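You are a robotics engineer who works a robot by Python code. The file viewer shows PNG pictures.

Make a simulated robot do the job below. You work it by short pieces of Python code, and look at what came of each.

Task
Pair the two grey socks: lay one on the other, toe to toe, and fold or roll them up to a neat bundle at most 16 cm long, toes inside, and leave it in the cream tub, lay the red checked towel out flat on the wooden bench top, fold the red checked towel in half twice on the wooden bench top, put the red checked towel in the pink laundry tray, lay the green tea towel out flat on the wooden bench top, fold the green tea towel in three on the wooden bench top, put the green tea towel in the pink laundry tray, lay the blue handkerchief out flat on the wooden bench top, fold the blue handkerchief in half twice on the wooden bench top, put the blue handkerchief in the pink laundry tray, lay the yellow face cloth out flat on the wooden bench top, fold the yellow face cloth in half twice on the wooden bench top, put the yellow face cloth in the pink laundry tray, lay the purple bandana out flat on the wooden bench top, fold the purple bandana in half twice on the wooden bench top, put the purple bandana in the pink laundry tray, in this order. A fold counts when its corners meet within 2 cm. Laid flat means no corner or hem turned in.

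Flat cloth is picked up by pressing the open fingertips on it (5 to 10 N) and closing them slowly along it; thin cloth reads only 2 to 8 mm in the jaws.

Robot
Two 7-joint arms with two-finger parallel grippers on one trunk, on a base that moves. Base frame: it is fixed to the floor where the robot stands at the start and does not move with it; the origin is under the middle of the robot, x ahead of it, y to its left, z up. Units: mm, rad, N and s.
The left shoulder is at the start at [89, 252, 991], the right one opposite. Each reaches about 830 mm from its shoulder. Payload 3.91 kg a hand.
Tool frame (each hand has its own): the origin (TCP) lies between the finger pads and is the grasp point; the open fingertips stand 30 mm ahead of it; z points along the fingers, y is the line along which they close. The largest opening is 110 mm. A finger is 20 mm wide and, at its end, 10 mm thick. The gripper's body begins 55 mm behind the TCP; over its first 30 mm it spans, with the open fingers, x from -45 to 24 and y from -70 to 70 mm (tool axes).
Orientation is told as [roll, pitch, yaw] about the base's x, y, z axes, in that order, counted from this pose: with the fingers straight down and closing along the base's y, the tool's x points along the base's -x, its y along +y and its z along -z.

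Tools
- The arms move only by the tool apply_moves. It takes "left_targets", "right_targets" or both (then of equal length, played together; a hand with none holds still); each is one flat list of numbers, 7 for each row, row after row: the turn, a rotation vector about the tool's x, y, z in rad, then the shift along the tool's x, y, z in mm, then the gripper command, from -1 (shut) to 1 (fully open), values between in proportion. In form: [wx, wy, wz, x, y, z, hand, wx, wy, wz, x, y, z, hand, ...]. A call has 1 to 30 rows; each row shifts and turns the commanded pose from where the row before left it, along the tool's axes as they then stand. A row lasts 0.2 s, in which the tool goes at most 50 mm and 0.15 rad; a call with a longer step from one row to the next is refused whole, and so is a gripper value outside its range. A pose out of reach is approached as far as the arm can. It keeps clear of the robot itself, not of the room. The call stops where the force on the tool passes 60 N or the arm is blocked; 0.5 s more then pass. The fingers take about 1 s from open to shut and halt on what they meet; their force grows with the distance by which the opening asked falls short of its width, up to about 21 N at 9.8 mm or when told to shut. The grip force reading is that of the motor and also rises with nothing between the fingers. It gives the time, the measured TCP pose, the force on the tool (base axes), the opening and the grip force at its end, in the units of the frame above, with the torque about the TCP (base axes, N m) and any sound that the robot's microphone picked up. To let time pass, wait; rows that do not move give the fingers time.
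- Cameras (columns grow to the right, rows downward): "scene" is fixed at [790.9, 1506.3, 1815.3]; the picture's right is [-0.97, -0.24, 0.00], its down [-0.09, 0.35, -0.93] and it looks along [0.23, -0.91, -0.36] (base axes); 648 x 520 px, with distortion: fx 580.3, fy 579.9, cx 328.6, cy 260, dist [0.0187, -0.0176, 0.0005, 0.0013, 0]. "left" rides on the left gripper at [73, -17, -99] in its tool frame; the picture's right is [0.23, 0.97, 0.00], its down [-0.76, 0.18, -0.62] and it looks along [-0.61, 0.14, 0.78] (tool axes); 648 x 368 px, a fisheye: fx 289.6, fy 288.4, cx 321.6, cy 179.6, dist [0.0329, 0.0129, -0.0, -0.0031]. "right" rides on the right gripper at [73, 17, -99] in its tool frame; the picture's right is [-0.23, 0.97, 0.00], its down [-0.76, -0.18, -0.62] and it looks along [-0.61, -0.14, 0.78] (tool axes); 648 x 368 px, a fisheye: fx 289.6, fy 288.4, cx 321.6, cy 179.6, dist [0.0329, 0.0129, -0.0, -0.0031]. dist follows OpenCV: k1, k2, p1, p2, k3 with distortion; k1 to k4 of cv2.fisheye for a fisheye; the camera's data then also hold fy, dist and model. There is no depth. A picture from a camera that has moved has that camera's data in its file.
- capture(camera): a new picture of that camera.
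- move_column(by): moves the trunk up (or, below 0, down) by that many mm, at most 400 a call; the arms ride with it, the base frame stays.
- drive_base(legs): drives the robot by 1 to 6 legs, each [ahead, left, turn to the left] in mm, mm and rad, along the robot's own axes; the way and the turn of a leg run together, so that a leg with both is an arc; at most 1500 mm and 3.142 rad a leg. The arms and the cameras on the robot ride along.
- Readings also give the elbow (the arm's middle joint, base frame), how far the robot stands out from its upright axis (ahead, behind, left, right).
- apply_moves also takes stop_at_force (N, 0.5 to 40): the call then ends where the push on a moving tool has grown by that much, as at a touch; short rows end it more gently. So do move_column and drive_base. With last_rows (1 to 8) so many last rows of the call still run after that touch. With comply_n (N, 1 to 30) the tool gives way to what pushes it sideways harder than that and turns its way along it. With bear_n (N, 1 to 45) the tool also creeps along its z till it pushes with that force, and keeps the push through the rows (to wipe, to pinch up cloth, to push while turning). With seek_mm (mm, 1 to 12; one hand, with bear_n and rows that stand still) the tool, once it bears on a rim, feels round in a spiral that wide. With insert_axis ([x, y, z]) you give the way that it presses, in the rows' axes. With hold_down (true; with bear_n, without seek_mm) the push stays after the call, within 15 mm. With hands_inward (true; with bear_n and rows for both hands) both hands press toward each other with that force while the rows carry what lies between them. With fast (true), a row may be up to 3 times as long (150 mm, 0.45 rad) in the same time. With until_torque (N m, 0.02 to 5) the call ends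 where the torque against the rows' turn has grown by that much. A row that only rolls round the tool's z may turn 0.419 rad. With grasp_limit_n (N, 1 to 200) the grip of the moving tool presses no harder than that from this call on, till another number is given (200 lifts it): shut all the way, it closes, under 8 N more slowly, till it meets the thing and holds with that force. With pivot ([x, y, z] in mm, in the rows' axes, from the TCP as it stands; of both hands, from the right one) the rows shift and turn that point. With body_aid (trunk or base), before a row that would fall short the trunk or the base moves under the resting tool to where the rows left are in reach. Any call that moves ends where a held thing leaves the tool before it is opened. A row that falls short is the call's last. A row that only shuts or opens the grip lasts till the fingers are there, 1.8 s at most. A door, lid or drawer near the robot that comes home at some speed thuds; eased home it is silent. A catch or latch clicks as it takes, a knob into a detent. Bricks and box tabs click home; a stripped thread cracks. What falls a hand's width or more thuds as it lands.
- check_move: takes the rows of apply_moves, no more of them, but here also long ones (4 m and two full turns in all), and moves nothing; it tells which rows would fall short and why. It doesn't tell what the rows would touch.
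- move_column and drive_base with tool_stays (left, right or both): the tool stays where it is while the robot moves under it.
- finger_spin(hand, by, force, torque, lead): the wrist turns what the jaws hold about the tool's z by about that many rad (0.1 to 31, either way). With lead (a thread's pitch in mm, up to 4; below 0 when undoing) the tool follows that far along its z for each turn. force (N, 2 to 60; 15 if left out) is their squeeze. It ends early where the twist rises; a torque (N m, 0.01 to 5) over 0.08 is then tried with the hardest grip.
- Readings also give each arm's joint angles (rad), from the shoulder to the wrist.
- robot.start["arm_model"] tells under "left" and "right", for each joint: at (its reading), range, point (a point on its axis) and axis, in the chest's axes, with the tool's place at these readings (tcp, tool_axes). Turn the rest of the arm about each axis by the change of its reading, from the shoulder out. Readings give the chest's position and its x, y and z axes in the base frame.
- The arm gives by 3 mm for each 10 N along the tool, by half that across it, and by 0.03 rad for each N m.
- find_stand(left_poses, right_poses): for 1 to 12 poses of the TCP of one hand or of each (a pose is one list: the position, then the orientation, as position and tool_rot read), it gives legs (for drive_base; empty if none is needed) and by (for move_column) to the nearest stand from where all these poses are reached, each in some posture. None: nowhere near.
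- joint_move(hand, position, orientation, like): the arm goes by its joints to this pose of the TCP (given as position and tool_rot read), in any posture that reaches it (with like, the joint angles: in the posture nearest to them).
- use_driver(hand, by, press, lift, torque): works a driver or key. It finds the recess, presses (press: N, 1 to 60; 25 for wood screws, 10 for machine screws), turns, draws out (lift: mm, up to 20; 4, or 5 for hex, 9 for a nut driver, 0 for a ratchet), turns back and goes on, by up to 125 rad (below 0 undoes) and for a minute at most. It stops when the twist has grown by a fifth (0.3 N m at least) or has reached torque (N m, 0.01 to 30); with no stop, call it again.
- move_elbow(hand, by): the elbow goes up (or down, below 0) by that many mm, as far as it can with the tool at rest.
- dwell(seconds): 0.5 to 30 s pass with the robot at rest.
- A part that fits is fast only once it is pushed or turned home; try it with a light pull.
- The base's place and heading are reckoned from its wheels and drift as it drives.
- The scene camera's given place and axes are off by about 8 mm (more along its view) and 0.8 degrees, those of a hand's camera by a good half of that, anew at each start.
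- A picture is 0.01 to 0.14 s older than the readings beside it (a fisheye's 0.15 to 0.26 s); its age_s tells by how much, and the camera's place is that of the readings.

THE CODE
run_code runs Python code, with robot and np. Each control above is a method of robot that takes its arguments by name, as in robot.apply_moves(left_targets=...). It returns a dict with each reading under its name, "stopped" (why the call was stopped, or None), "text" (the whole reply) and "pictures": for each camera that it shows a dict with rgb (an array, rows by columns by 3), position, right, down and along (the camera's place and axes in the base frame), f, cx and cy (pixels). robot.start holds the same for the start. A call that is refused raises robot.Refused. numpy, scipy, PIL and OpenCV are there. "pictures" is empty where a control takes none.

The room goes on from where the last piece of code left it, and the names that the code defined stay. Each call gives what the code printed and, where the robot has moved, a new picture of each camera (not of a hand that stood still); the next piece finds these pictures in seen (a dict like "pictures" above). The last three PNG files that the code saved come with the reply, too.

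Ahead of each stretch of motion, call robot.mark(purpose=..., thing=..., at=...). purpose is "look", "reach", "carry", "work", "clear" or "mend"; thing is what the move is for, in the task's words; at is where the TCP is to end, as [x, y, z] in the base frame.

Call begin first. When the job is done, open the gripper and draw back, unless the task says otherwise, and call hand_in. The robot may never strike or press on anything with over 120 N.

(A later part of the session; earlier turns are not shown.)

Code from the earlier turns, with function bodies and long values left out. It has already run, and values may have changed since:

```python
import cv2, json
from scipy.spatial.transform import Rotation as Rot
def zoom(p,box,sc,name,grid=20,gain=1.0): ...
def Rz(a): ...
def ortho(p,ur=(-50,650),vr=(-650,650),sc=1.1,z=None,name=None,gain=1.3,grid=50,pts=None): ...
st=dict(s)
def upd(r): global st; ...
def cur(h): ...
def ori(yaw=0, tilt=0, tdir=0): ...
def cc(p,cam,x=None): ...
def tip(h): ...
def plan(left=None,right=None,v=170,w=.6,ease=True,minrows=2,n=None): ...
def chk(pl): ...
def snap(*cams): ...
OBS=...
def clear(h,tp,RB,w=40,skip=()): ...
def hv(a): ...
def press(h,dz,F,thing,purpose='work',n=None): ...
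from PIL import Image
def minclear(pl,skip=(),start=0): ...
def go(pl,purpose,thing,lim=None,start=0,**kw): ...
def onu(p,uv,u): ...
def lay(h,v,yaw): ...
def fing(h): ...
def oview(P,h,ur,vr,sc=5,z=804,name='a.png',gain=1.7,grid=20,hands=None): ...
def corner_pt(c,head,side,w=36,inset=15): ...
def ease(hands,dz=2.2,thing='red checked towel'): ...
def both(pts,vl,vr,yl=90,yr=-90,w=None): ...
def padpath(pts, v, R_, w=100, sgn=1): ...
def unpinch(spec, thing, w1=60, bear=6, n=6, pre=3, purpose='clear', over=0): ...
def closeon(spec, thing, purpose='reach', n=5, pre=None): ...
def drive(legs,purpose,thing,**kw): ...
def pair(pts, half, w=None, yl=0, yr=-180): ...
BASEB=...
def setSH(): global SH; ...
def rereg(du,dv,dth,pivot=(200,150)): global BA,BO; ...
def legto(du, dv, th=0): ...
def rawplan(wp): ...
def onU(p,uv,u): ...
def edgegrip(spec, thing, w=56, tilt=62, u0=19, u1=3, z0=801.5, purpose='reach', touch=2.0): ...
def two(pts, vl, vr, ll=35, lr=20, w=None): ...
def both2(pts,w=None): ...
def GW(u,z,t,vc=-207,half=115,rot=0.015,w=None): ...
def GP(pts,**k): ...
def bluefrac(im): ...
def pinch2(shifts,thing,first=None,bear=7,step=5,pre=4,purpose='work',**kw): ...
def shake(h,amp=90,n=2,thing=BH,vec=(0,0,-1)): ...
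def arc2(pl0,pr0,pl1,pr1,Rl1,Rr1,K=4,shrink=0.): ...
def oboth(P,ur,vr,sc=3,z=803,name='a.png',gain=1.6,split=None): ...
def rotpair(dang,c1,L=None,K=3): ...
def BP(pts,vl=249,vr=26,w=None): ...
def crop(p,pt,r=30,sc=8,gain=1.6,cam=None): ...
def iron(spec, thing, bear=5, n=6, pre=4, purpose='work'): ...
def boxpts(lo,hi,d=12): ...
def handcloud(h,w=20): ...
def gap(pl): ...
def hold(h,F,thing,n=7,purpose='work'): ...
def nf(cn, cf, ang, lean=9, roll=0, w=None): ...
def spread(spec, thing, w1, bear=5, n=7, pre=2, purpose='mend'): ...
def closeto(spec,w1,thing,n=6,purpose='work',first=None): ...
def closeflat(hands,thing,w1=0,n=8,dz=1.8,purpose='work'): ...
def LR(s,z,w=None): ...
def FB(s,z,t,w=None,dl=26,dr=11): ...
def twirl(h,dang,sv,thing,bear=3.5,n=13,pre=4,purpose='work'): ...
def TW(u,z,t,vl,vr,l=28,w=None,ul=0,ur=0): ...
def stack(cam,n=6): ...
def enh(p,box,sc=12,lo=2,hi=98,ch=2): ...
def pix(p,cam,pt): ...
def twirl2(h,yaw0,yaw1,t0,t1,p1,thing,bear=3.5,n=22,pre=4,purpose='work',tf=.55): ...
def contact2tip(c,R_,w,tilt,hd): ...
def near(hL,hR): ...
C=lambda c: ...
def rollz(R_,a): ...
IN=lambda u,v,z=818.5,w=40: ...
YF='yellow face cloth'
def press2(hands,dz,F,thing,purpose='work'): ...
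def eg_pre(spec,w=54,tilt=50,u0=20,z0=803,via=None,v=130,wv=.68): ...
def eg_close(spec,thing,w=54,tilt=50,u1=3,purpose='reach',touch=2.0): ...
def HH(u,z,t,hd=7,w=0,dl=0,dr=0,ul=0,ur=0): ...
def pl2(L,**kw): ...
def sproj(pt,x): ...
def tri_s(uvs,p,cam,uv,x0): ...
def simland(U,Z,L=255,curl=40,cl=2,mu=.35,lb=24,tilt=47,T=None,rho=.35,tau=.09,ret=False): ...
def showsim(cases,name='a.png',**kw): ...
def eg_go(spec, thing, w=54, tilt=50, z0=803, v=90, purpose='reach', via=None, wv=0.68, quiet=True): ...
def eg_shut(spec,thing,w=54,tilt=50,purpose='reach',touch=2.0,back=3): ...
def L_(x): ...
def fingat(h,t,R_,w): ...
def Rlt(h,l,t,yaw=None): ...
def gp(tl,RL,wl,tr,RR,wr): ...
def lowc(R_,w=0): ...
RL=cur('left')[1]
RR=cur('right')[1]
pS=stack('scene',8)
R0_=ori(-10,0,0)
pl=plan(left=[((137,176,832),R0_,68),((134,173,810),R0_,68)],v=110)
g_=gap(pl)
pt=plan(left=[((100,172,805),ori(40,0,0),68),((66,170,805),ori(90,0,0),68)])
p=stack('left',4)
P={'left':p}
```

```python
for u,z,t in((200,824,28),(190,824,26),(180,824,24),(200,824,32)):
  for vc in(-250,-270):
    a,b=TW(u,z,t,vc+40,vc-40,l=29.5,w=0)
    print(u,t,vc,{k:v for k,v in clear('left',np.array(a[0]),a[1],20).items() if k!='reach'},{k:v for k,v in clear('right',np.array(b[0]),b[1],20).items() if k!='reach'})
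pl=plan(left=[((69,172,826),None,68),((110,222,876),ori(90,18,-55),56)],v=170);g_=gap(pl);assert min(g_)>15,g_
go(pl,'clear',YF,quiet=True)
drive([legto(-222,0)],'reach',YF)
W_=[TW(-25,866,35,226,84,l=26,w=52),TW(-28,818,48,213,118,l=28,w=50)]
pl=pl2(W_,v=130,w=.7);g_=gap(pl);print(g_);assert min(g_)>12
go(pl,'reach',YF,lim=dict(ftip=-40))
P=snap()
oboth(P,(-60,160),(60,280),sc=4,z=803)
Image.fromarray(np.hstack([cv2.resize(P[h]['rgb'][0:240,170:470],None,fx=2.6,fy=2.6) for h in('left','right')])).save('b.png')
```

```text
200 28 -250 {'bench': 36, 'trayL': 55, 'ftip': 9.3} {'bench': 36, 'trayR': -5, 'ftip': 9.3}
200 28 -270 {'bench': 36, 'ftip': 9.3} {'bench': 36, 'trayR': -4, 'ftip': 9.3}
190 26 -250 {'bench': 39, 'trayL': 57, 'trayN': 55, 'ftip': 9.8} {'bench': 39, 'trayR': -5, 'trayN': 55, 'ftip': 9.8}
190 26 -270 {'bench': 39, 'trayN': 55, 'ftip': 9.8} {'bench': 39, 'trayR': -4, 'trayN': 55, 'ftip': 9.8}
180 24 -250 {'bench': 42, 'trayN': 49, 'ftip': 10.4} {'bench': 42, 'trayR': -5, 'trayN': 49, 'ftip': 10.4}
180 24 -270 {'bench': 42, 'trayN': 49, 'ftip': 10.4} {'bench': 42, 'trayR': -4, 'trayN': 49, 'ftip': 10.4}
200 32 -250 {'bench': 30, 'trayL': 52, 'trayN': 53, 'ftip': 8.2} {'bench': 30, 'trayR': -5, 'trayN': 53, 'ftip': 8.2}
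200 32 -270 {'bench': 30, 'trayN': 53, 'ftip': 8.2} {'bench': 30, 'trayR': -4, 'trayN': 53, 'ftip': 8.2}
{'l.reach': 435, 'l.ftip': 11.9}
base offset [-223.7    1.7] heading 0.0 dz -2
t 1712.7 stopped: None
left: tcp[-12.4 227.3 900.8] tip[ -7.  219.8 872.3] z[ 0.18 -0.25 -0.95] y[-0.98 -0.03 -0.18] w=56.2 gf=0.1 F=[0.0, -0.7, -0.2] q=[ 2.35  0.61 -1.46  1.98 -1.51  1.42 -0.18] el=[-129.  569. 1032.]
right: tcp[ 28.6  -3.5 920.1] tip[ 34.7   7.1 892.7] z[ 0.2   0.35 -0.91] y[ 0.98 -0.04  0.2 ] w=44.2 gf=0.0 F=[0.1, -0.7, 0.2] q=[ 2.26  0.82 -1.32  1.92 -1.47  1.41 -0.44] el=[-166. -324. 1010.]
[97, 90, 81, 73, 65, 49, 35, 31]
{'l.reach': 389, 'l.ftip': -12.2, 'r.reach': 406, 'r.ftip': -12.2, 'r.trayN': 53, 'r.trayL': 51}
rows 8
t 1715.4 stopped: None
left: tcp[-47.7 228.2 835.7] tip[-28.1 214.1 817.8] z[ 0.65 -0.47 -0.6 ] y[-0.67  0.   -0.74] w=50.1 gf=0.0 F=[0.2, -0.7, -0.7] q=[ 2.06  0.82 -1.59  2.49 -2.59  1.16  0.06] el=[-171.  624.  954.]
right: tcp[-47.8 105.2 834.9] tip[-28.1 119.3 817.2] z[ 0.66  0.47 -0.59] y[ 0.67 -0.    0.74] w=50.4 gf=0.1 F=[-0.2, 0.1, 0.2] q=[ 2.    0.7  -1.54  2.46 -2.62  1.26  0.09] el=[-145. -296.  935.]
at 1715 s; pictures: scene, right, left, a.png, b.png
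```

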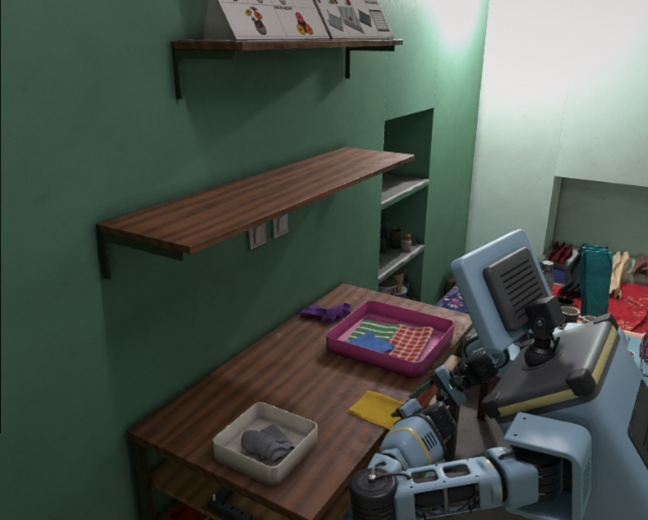

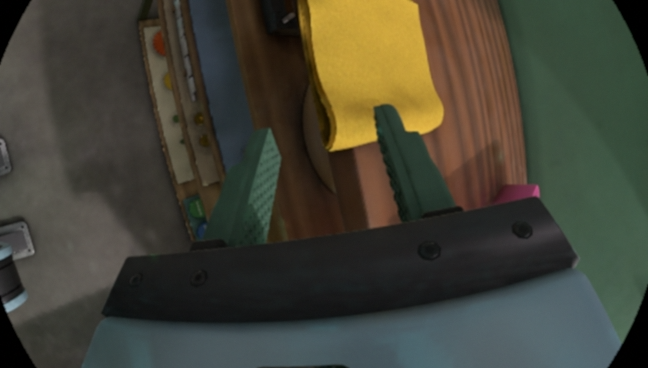

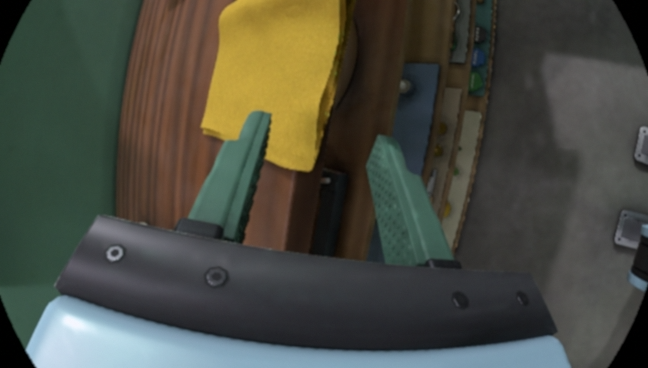

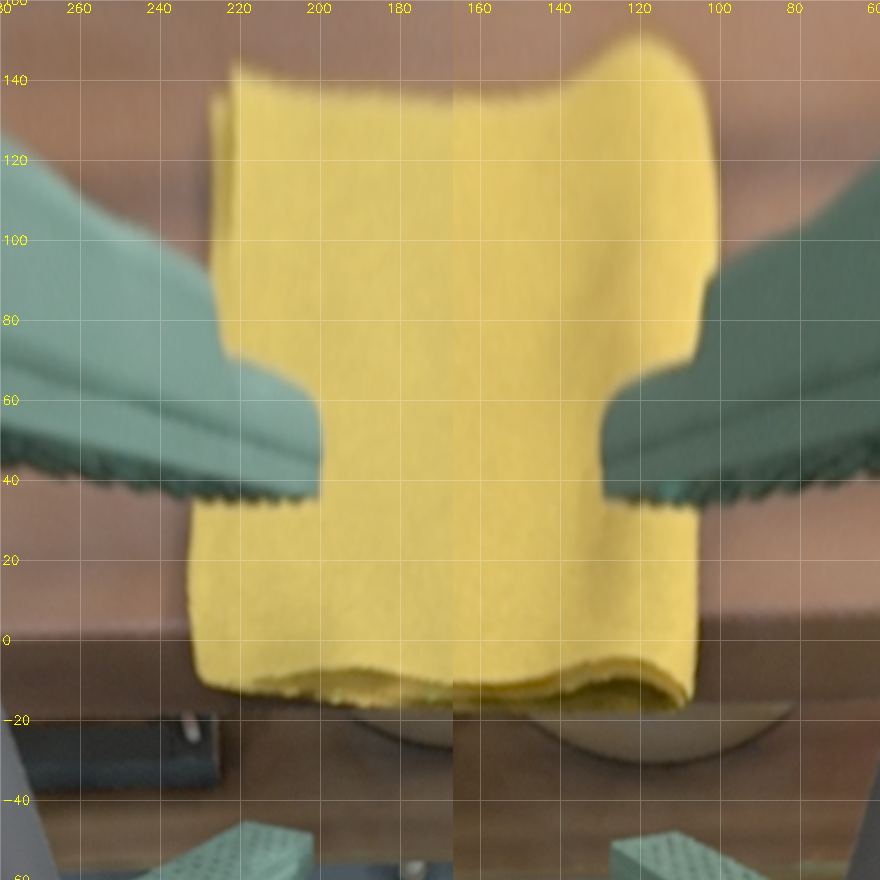

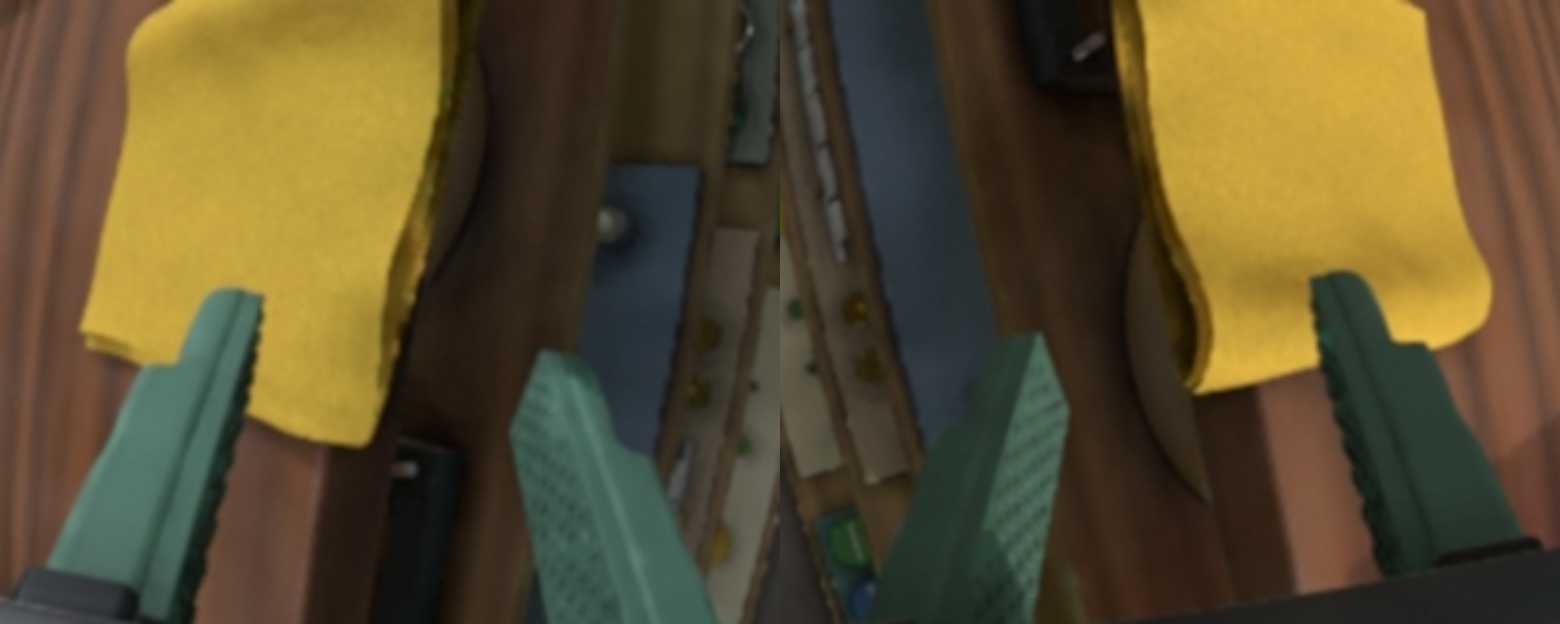

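```python
for lr in(10,15,20,25,29.5):
    o=[]
    for v_ in(-240,-255,-270,-285,-300):
        c=clear('right',np.array([200,v_,824.]),Rlt('right',lr,28),20);o.append(c.get('trayR',60))
    ll=next(l for l in range(20,60) if gp((0,80,800),Rlt('left',l,28),0,(0,0,800),Rlt('right',lr,28),0)>=15)
    c=clear('left',np.array([200,-200,824.]),Rlt('left',ll,28),20)
    print(lr,o,'ll',ll,{k:v for k,v in c.items() if k!='reach'},clear('left',np.array([0,210,806.]),Rlt('left',ll,52),20),clear('right',np.array([0,130,806.]),Rlt('right',lr,52),20))
```

```text
10 [60, 51, 36, 22, 7] ll 43 {'bench': 18, 'trayL': 15, 'ftip': 7.6} {'bench': 42, 'ftip': -15.0, 'reach': 301} {'ftip': -11.8, 'reach': 313}
15 [56, 42, 28, 14, 1] ll 39 {'bench': 23, 'trayL': 24, 'ftip': 8.1} {'bench': 49, 'ftip': -14.6, 'reach': 293} {'ftip': -12.4, 'reach': 305}
20 [47, 33, 20, 5, -5] ll 35 {'bench': 29, 'trayL': 33, 'ftip': 8.5} {'bench': 55, 'ftip': -14.3, 'reach': 288} {'ftip': -12.9, 'reach': 299}
25 [35, 23, 10, -2, -3] ll 31 {'bench': 34, 'trayL': 43, 'ftip': 9.1} {'ftip': -13.9, 'reach': 283} {'ftip': -13.4, 'reach': 296}
29.5 [25, 15, 1, -7, -3] ll 27 {'bench': 39, 'trayL': 54, 'ftip': 9.6} {'ftip': -13.6, 'reach': 281} {'ftip': -13.8, 'reach': 296}
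at 1715 s; pictures: none, as the robot has not moved
```

```python
def lead(h,R_,w):
    y=R_[:,1]*np.sign(R_[2,1]);x=R_[:,0]*np.sign(R_[0,0])
    return -y*w/2+10*x      # offset of the lower pad's leading corner from the tip
def under(h,R_,v,uc,zc,w):
    o=lead(h,R_,w);return (np.array([uc-o[0],v,zc-o[2]]),R_,w)
RL=Rlt('left',37,52);RR=Rlt('right',18,52)
pl=plan(left=[under('left',RL,212,-14,784,54),under('left',RL,212,0.5,783,54),under('left',RL,212,0.5,795,40),under('left',RL,212,0.5,804,28)],
        right=[under('right',RR,131,-12,784,54),under('right',RR,133,3.5,783,54),under('right',RR,133,3.5,795,40),under('right',RR,133,3.5,804,28)],v=60,w=.6)
g_=gap(pl);print(g_);assert min(g_)>10
go(pl,'reach',YF,lim=dict(ftip=-45))
P=snap()
Image.fromarray(np.hstack([cv2.resize(P[h]['rgb'][0:240,170:470],None,fx=2.6,fy=2.6) for h in('left','right')])).save('b.png')
```

```text
[28, 23, 21, 19, 17, 17, 17]
{'l.reach': 301, 'l.bench': 44, 'l.ftip': -25.3, 'r.reach': 317, 'r.ftip': -25.3}
rows 7
t 1717.1 stopped: None
left: tcp[-15.7 229.3 834. ] tip[  3.3 211.2 819.4] z[ 0.63 -0.6  -0.49] y[-0.61 -0.   -0.79] w=27.8 gf=0.0 F=[0.1, -0.3, -0.6] q=[ 2.02  0.91 -1.6   2.38 -2.67  0.83 -0.03] el=[-194.  647.  944.]
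right: tcp[-10.9 122.9 834.9] tip[ 11.7 132.2 817.4] z[ 0.75  0.31 -0.58] y[0.61 0.   0.79] w=28.2 gf=0.1 F=[0.7, 0.1, -0.1] q=[ 2.04  0.52 -1.57  2.32 -2.68  1.46  0.11] el=[-114. -242.  941.]
at 1717 s; pictures: scene, right, left, b.png
```

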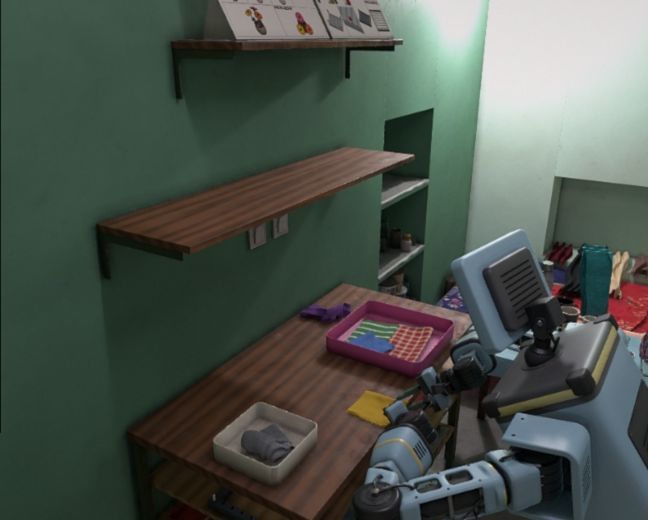

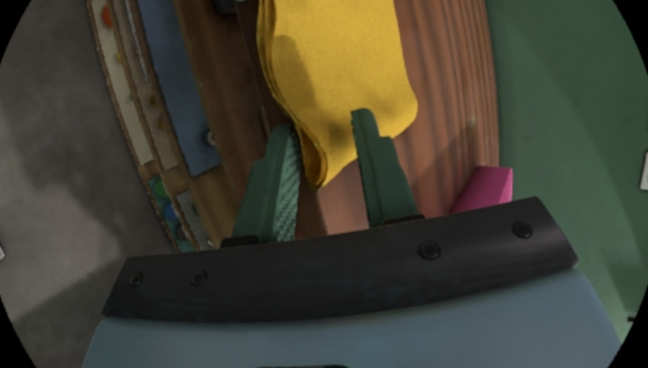

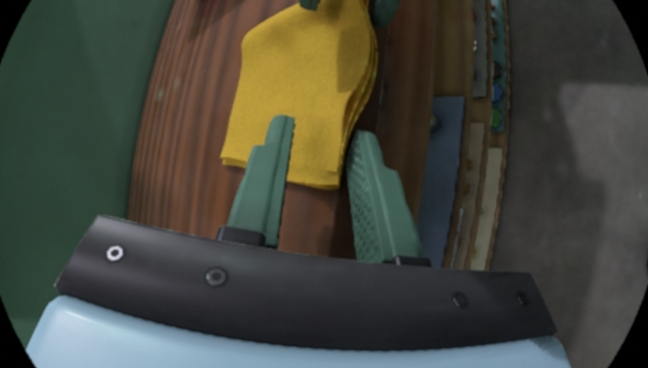

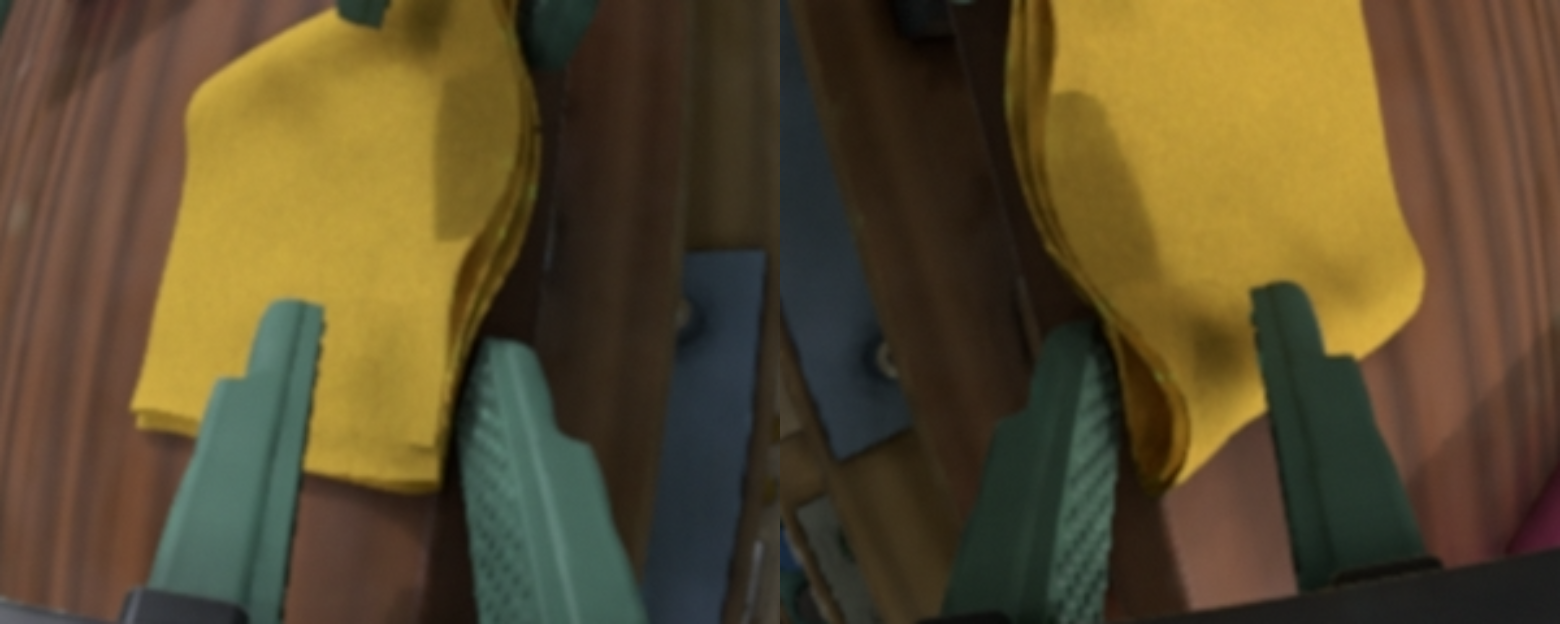

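```python
sh={h:-cur(h)[1][:,1]*np.sign(cur(h)[1][2,1])*(28-4)/2 for h in('left','right')}
closeon(sh,YF,n=4)
P=snap('left','right')
Image.fromarray(np.hstack([cv2.resize(P[h]['rgb'][0:240,170:470],None,fx=2.6,fy=2.6) for h in('left','right')])).save('b.png')
```

```text
t 1719.0 stopped: None
left: tcp[-20.7 229.5 824.8] tip[ -1.7 211.4 810.2] z[ 0.63 -0.6  -0.49] y[-0.61 -0.01 -0.79] w=3.1 gf=21.4 F=[0.5, 0.1, 2.3] q=[ 1.98  0.91 -1.61  2.4  -2.72  0.83 -0.02] el=[-195.  646.  938.]
right: tcp[-20.6 122.5 825.5] tip[  2.  131.7 808.1] z[ 0.75  0.31 -0.58] y[0.61 0.   0.79] w=4.8 gf=20.8 F=[-0.3, 0.5, 2.4] q=[ 2.01  0.52 -1.59  2.34 -2.71  1.48  0.12] el=[-118. -243.  934.]
at 1719 s; pictures: scene, right, left, b.png
```

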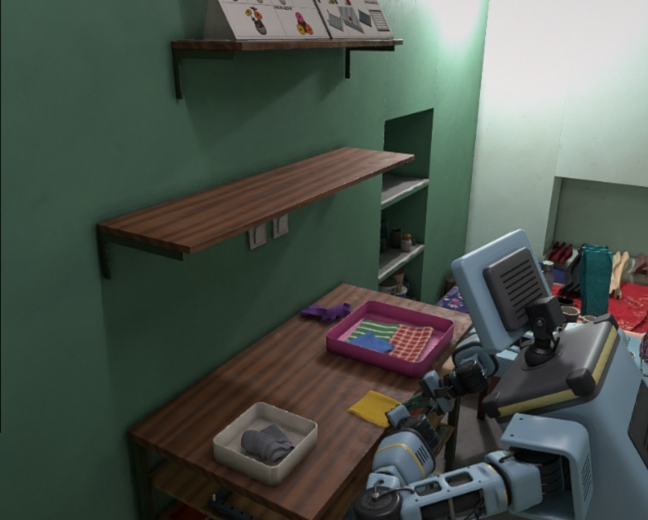

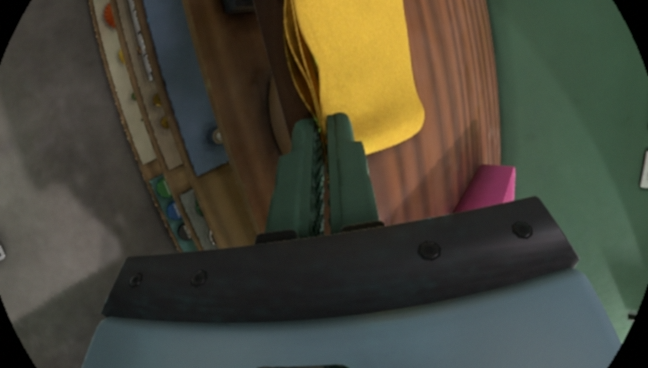

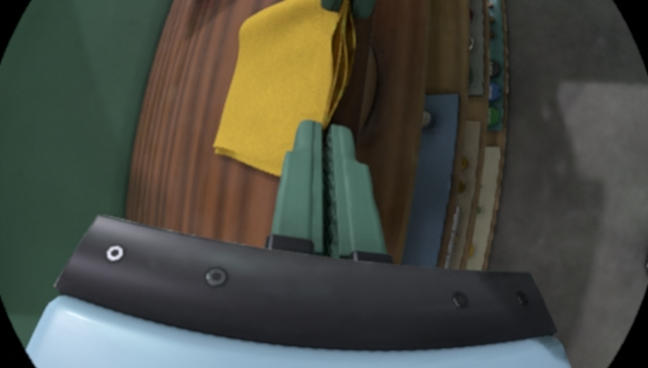

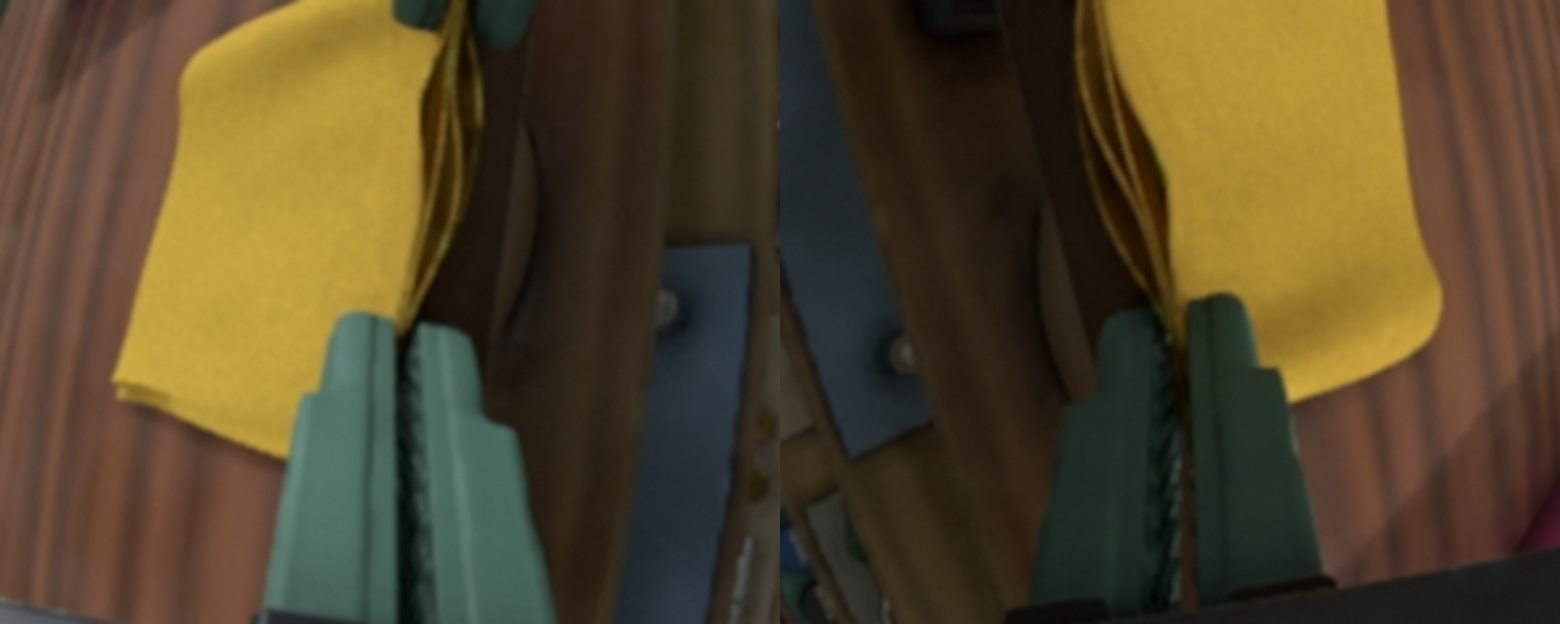

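```python
def pair0():
    global PR0
    PR0={h:(tip(h),cur(h)[1]) for h in('left','right')}
def PP(u,v,z,dt,w=None,yaw=0):
    # both hands as one rigid pair: middle of the tips at (u,v,z), tilted by dt from the grip pose
    c=(PR0['left'][0]+PR0['right'][0])/2;Q=Rz(np.radians(yaw))@Rot.from_rotvec([0,-np.radians(dt),0]).as_matrix()
    return tuple((np.array([u,v,z])+Q@(PR0[h][0]-c),Q@PR0[h][1],w) for h in('left','right'))
pair0();print(PR0['left'][0],PR0['right'][0])
pl=pl2([PP(2,171,830,-2),PP(32,168,892,-9),PP(72,150,965,-17),PP(88,100,1008,-21),PP(92,36,1016,-22)],v=150,w=.5)
g_=gap(pl);print(g_);assert min(g_)>10
go(pl,'carry',YF,lim=dict(ftip=-8))
P=snap()
zoom(stack('scene',3),(320,280,470,430),6,'c.png',gain=1.6,grid=10)
```

```text
[ -1.73178658 211.41210332 810.18332111] [  2.04294116 131.71352731 808.09102756]
[18, 18, 18, 18, 18, 18, 18, 18, 18, 18, 18, 18]
{'l.reach': 492, 'l.ftip': 5.8, 'r.reach': 450, 'r.ftip': 5.5}
rows 12
t 1721.9 stopped: None
left: tcp[  78.1   92.9 1037.6] tip[  90.3   74.8 1017. ] z[ 0.41 -0.6  -0.69] y[-0.86 -0.   -0.51] w=3.1 gf=21.3 F=[-0.2, 0.2, -0.5] q=[ 2.53  0.34 -1.46  1.58 -1.52  1.   -0.41] el=[-110.  488. 1094.]
right: tcp[  82.   -12.9 1038.1] tip[  96.5   -3.8 1013.4] z[ 0.48  0.3  -0.82] y[0.86 0.   0.51] w=3.5 gf=21.4 F=[0.3, -1.3, 0.4] q=[ 2.36  0.72 -1.14  1.76 -1.64  1.54 -0.6 ] el=[-151. -298. 1044.]
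at 1722 s; pictures: scene, right, left, c.png
```

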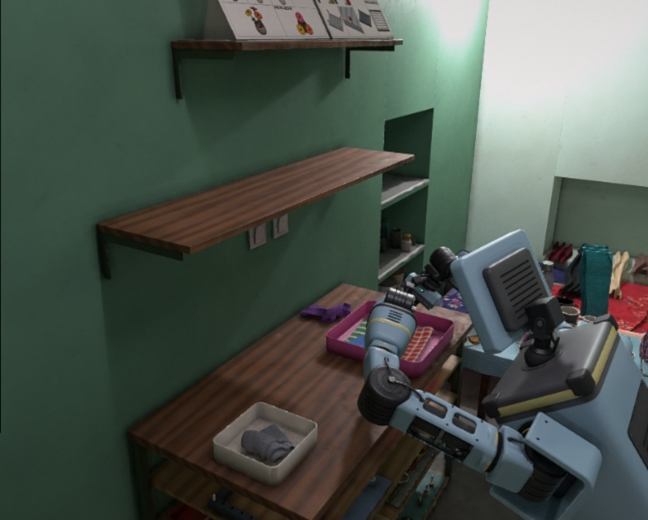

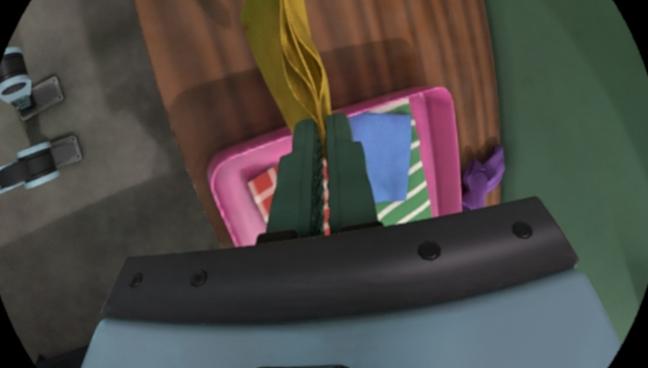

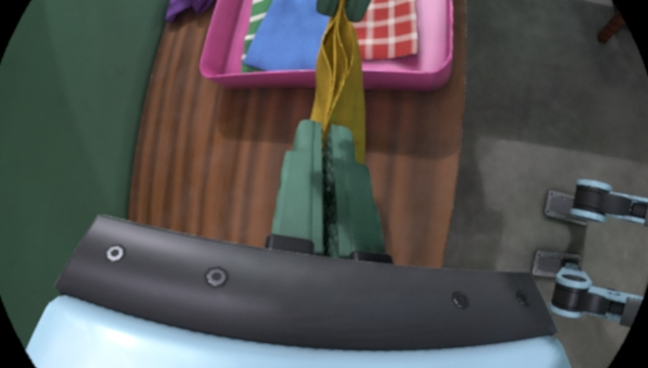

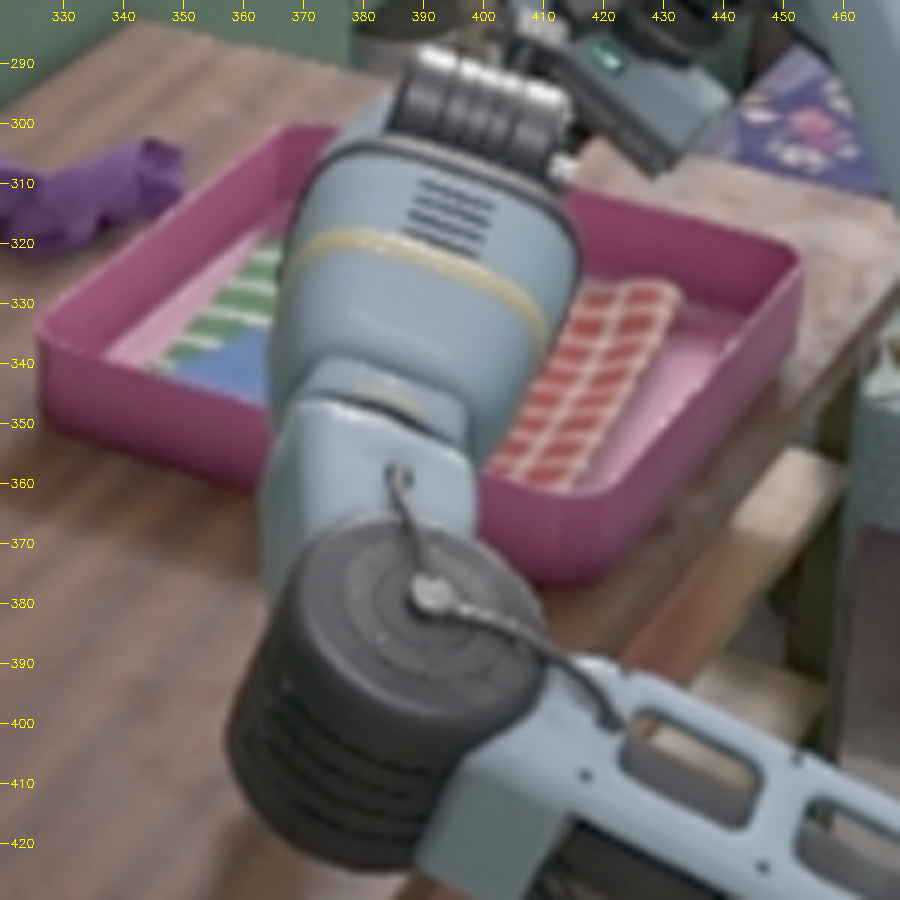

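```python
drive([legto(-3,-265)],'carry',YF)
pL=stack('left',3);pR=stack('right',3);pS=stack('scene',4)
for q in(pL,pR,pS): q['rgb']=q['rgb'].astype(np.uint8)
P={'left':pL,'right':pR}
Image.fromarray(np.hstack([ortho(cc(P[h],h),(0,620),(-460,0),1.6,z=812,gain=1.5,grid=50) for h in('left','right')])).save('a.png')
Image.fromarray(np.hstack([cv2.resize(P[h]['rgb'][0:260,170:470],None,fx=2.6,fy=2.6) for h in('left','right')])).save('b.png')
zoom(pS,(290,230,470,390),5,'c.png',gain=1.6,grid=10)
```

```text
base offset [ -10.  -270.3] heading -0.002 dz -4
t 1725.5 stopped: None
left: tcp[ 292.7 -175.5 1038.2] tip[ 304.9 -193.6 1017.6] z[ 0.41 -0.6  -0.69] y[-0.86 -0.   -0.51] w=3.1 gf=21.0 F=[0.1, -0.4, 0.0] q=[ 2.53  0.34 -1.46  1.58 -1.52  1.   -0.41] el=[ 108.  216. 1094.]
right: tcp[ 296.4 -281.6 1036.3] tip[ 310.7 -272.2 1011.6] z[ 0.48  0.31 -0.82] y[0.86 0.   0.5 ] w=3.5 gf=20.6 F=[-0.8, -1.1, 0.6] q=[ 2.35  0.72 -1.14  1.76 -1.64  1.53 -0.61] el=[  63. -570. 1040.]
at 1726 s; pictures: scene, right, left, a.png, b.png, c.png
```

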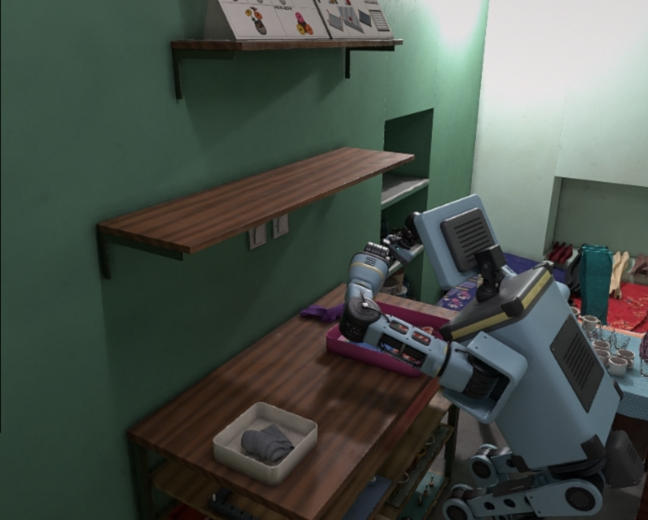

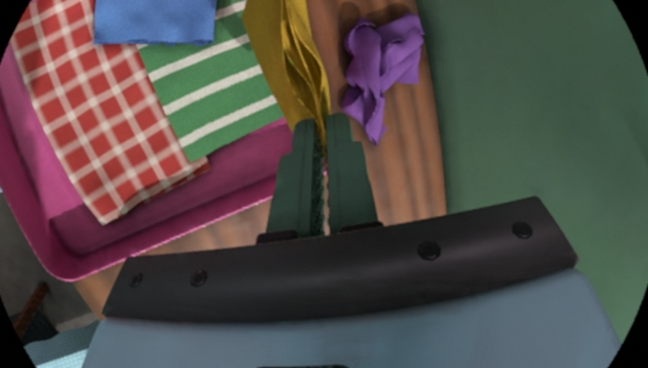

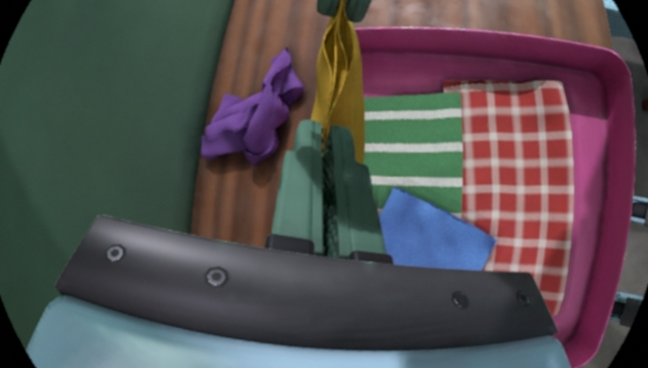

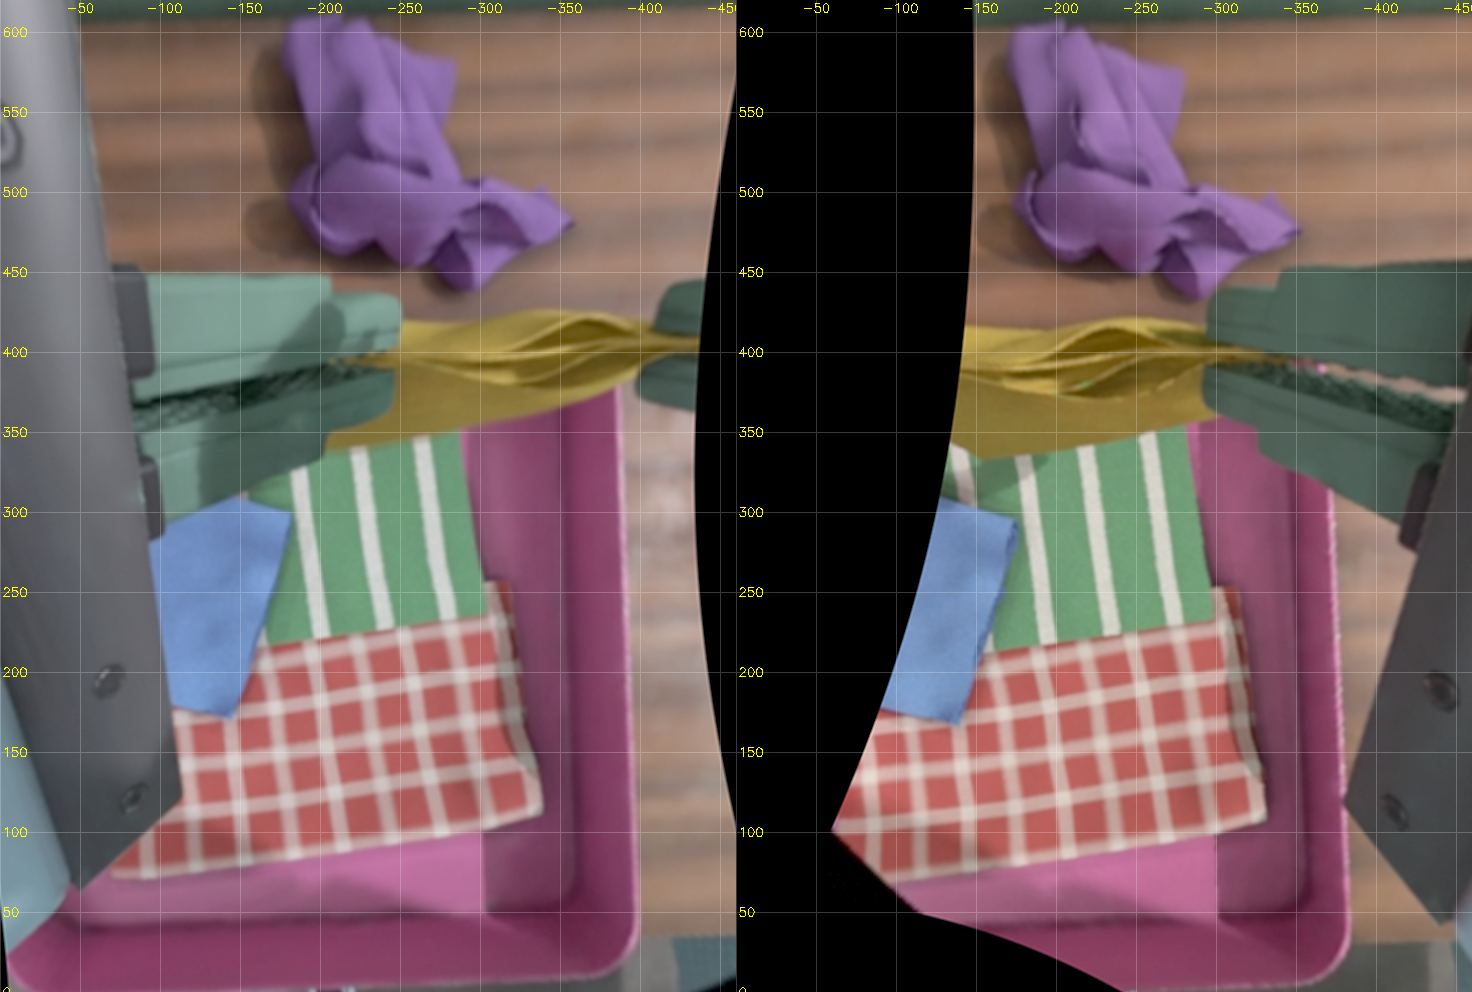

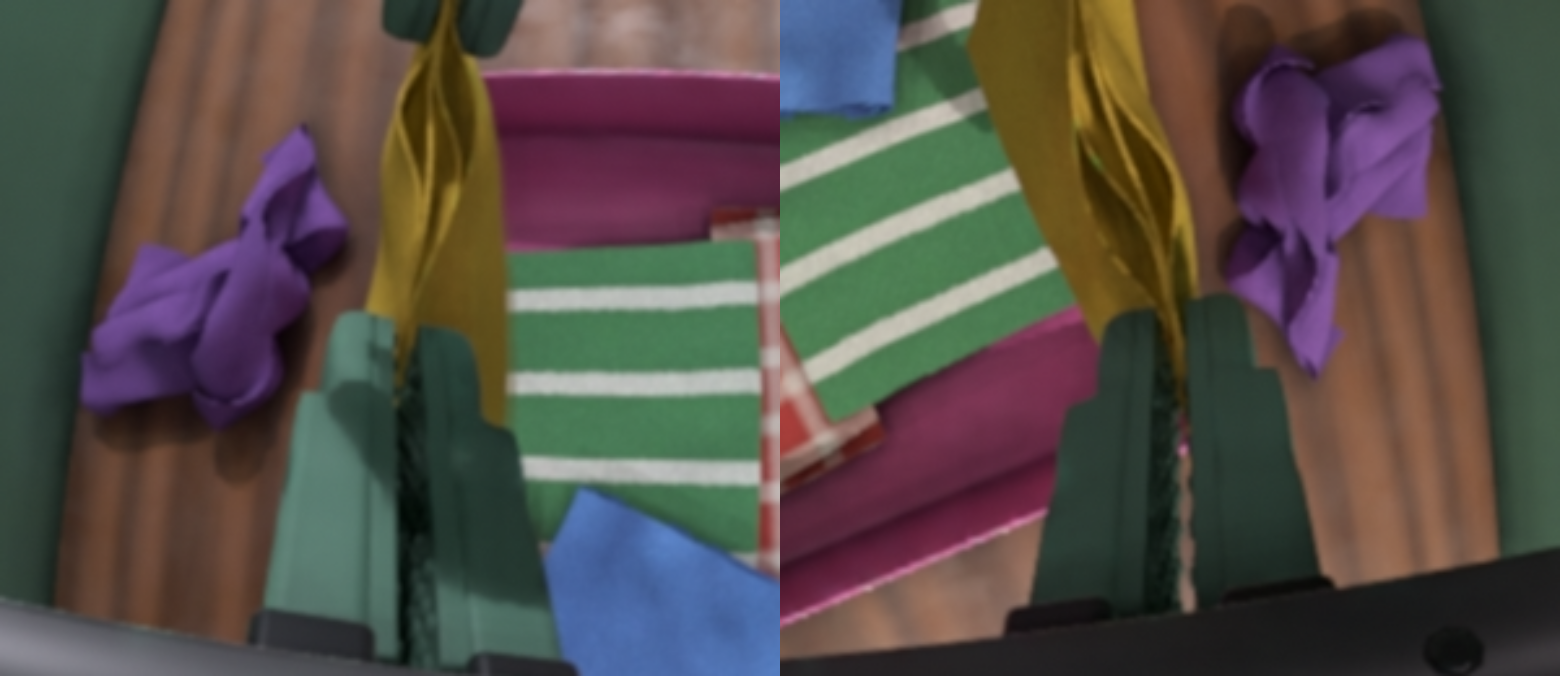

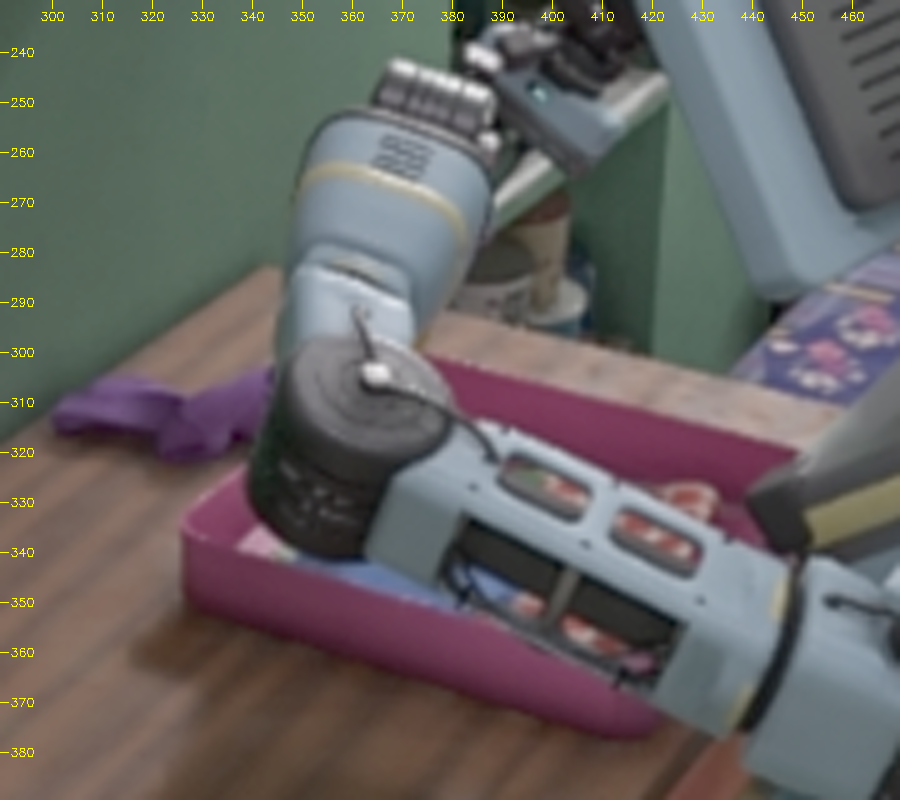

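```python
OBS['trayR']=((30,-374,0),(390,-358,859));OBS['trayN']=((30,-374,0),(44,-34,859));OBS['trayF']=((380,-374,0),(396,-34,859));OBS['trayL']=((30,-44,0),(390,-28,859))
VC=-232
W_=[PP(330,VC,985,-23),PP(334,VC,956,-23),PP(321,VC,943,-23),PP(290,VC,933,-23),PP(255,VC,912,-23),PP(223,VC,872,-23),PP(203,VC,838,-23),PP(197,VC,828,-23)]
pl=pl2(W_,v=130,w=.5)
g_=gap(pl);print(g_,minclear(pl));assert min(g_)>10
go(pl,'carry',YF)
P=snap()
Image.fromarray(np.hstack([ortho(cc(P[h],h),(100,400),(-380,-100),2.8,z=818,gain=1.5,grid=20) for h in('left','right')])).save('a.png')
Image.fromarray(np.hstack([cv2.resize(P[h]['rgb'][0:260,170:470],None,fx=2.6,fy=2.6) for h in('left','right')])).save('b.png')
```

```text
[18, 18, 18, 18, 18, 18, 18, 18, 18, 18, 18, 18] {('left', 'bench'): 30, ('left', 'trayN'): 48, ('left', 'reach'): 502, ('left', 'ftip'): 18.5, ('left', 'trayL'): 28, ('right', 'bench'): 49, ('right', 'trayN'): 48, ('right', 'trayR'): 13, ('right', 'reach'): 464, ('right', 'ftip'): 17.7}
{'l.bench': 30, 'l.trayN': 48, 'l.reach': 502, 'l.ftip': 18.5, 'l.trayL': 28, 'r.bench': 49, 'r.trayN': 48, 'r.trayR': 13, 'r.reach': 464, 'r.ftip': 17.7}
rows 12
t 1729.3 stopped: None
left: tcp[ 185.8 -176.8  849.3] tip[ 197.5 -195.   828.5] z[ 0.39 -0.61 -0.69] y[-0.87 -0.   -0.49] w=3.1 gf=21.4 F=[-0.4, 0.0, 0.6] q=[ 2.28  0.44 -1.67  2.12 -2.17  0.9   0.18] el=[ 113.  246. 1013.]
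right: tcp[ 184.3 -283.6  852.1] tip[ 198.3 -274.4  827.3] z[ 0.47  0.31 -0.83] y[0.87 0.   0.49] w=3.5 gf=20.7 F=[-0.1, 0.1, 1.2] q=[ 2.01  0.99 -1.28  2.37 -1.98  1.31 -0.26] el=[   8. -631.  959.]
at 1729 s; pictures: scene, right, left, a.png, b.png
```

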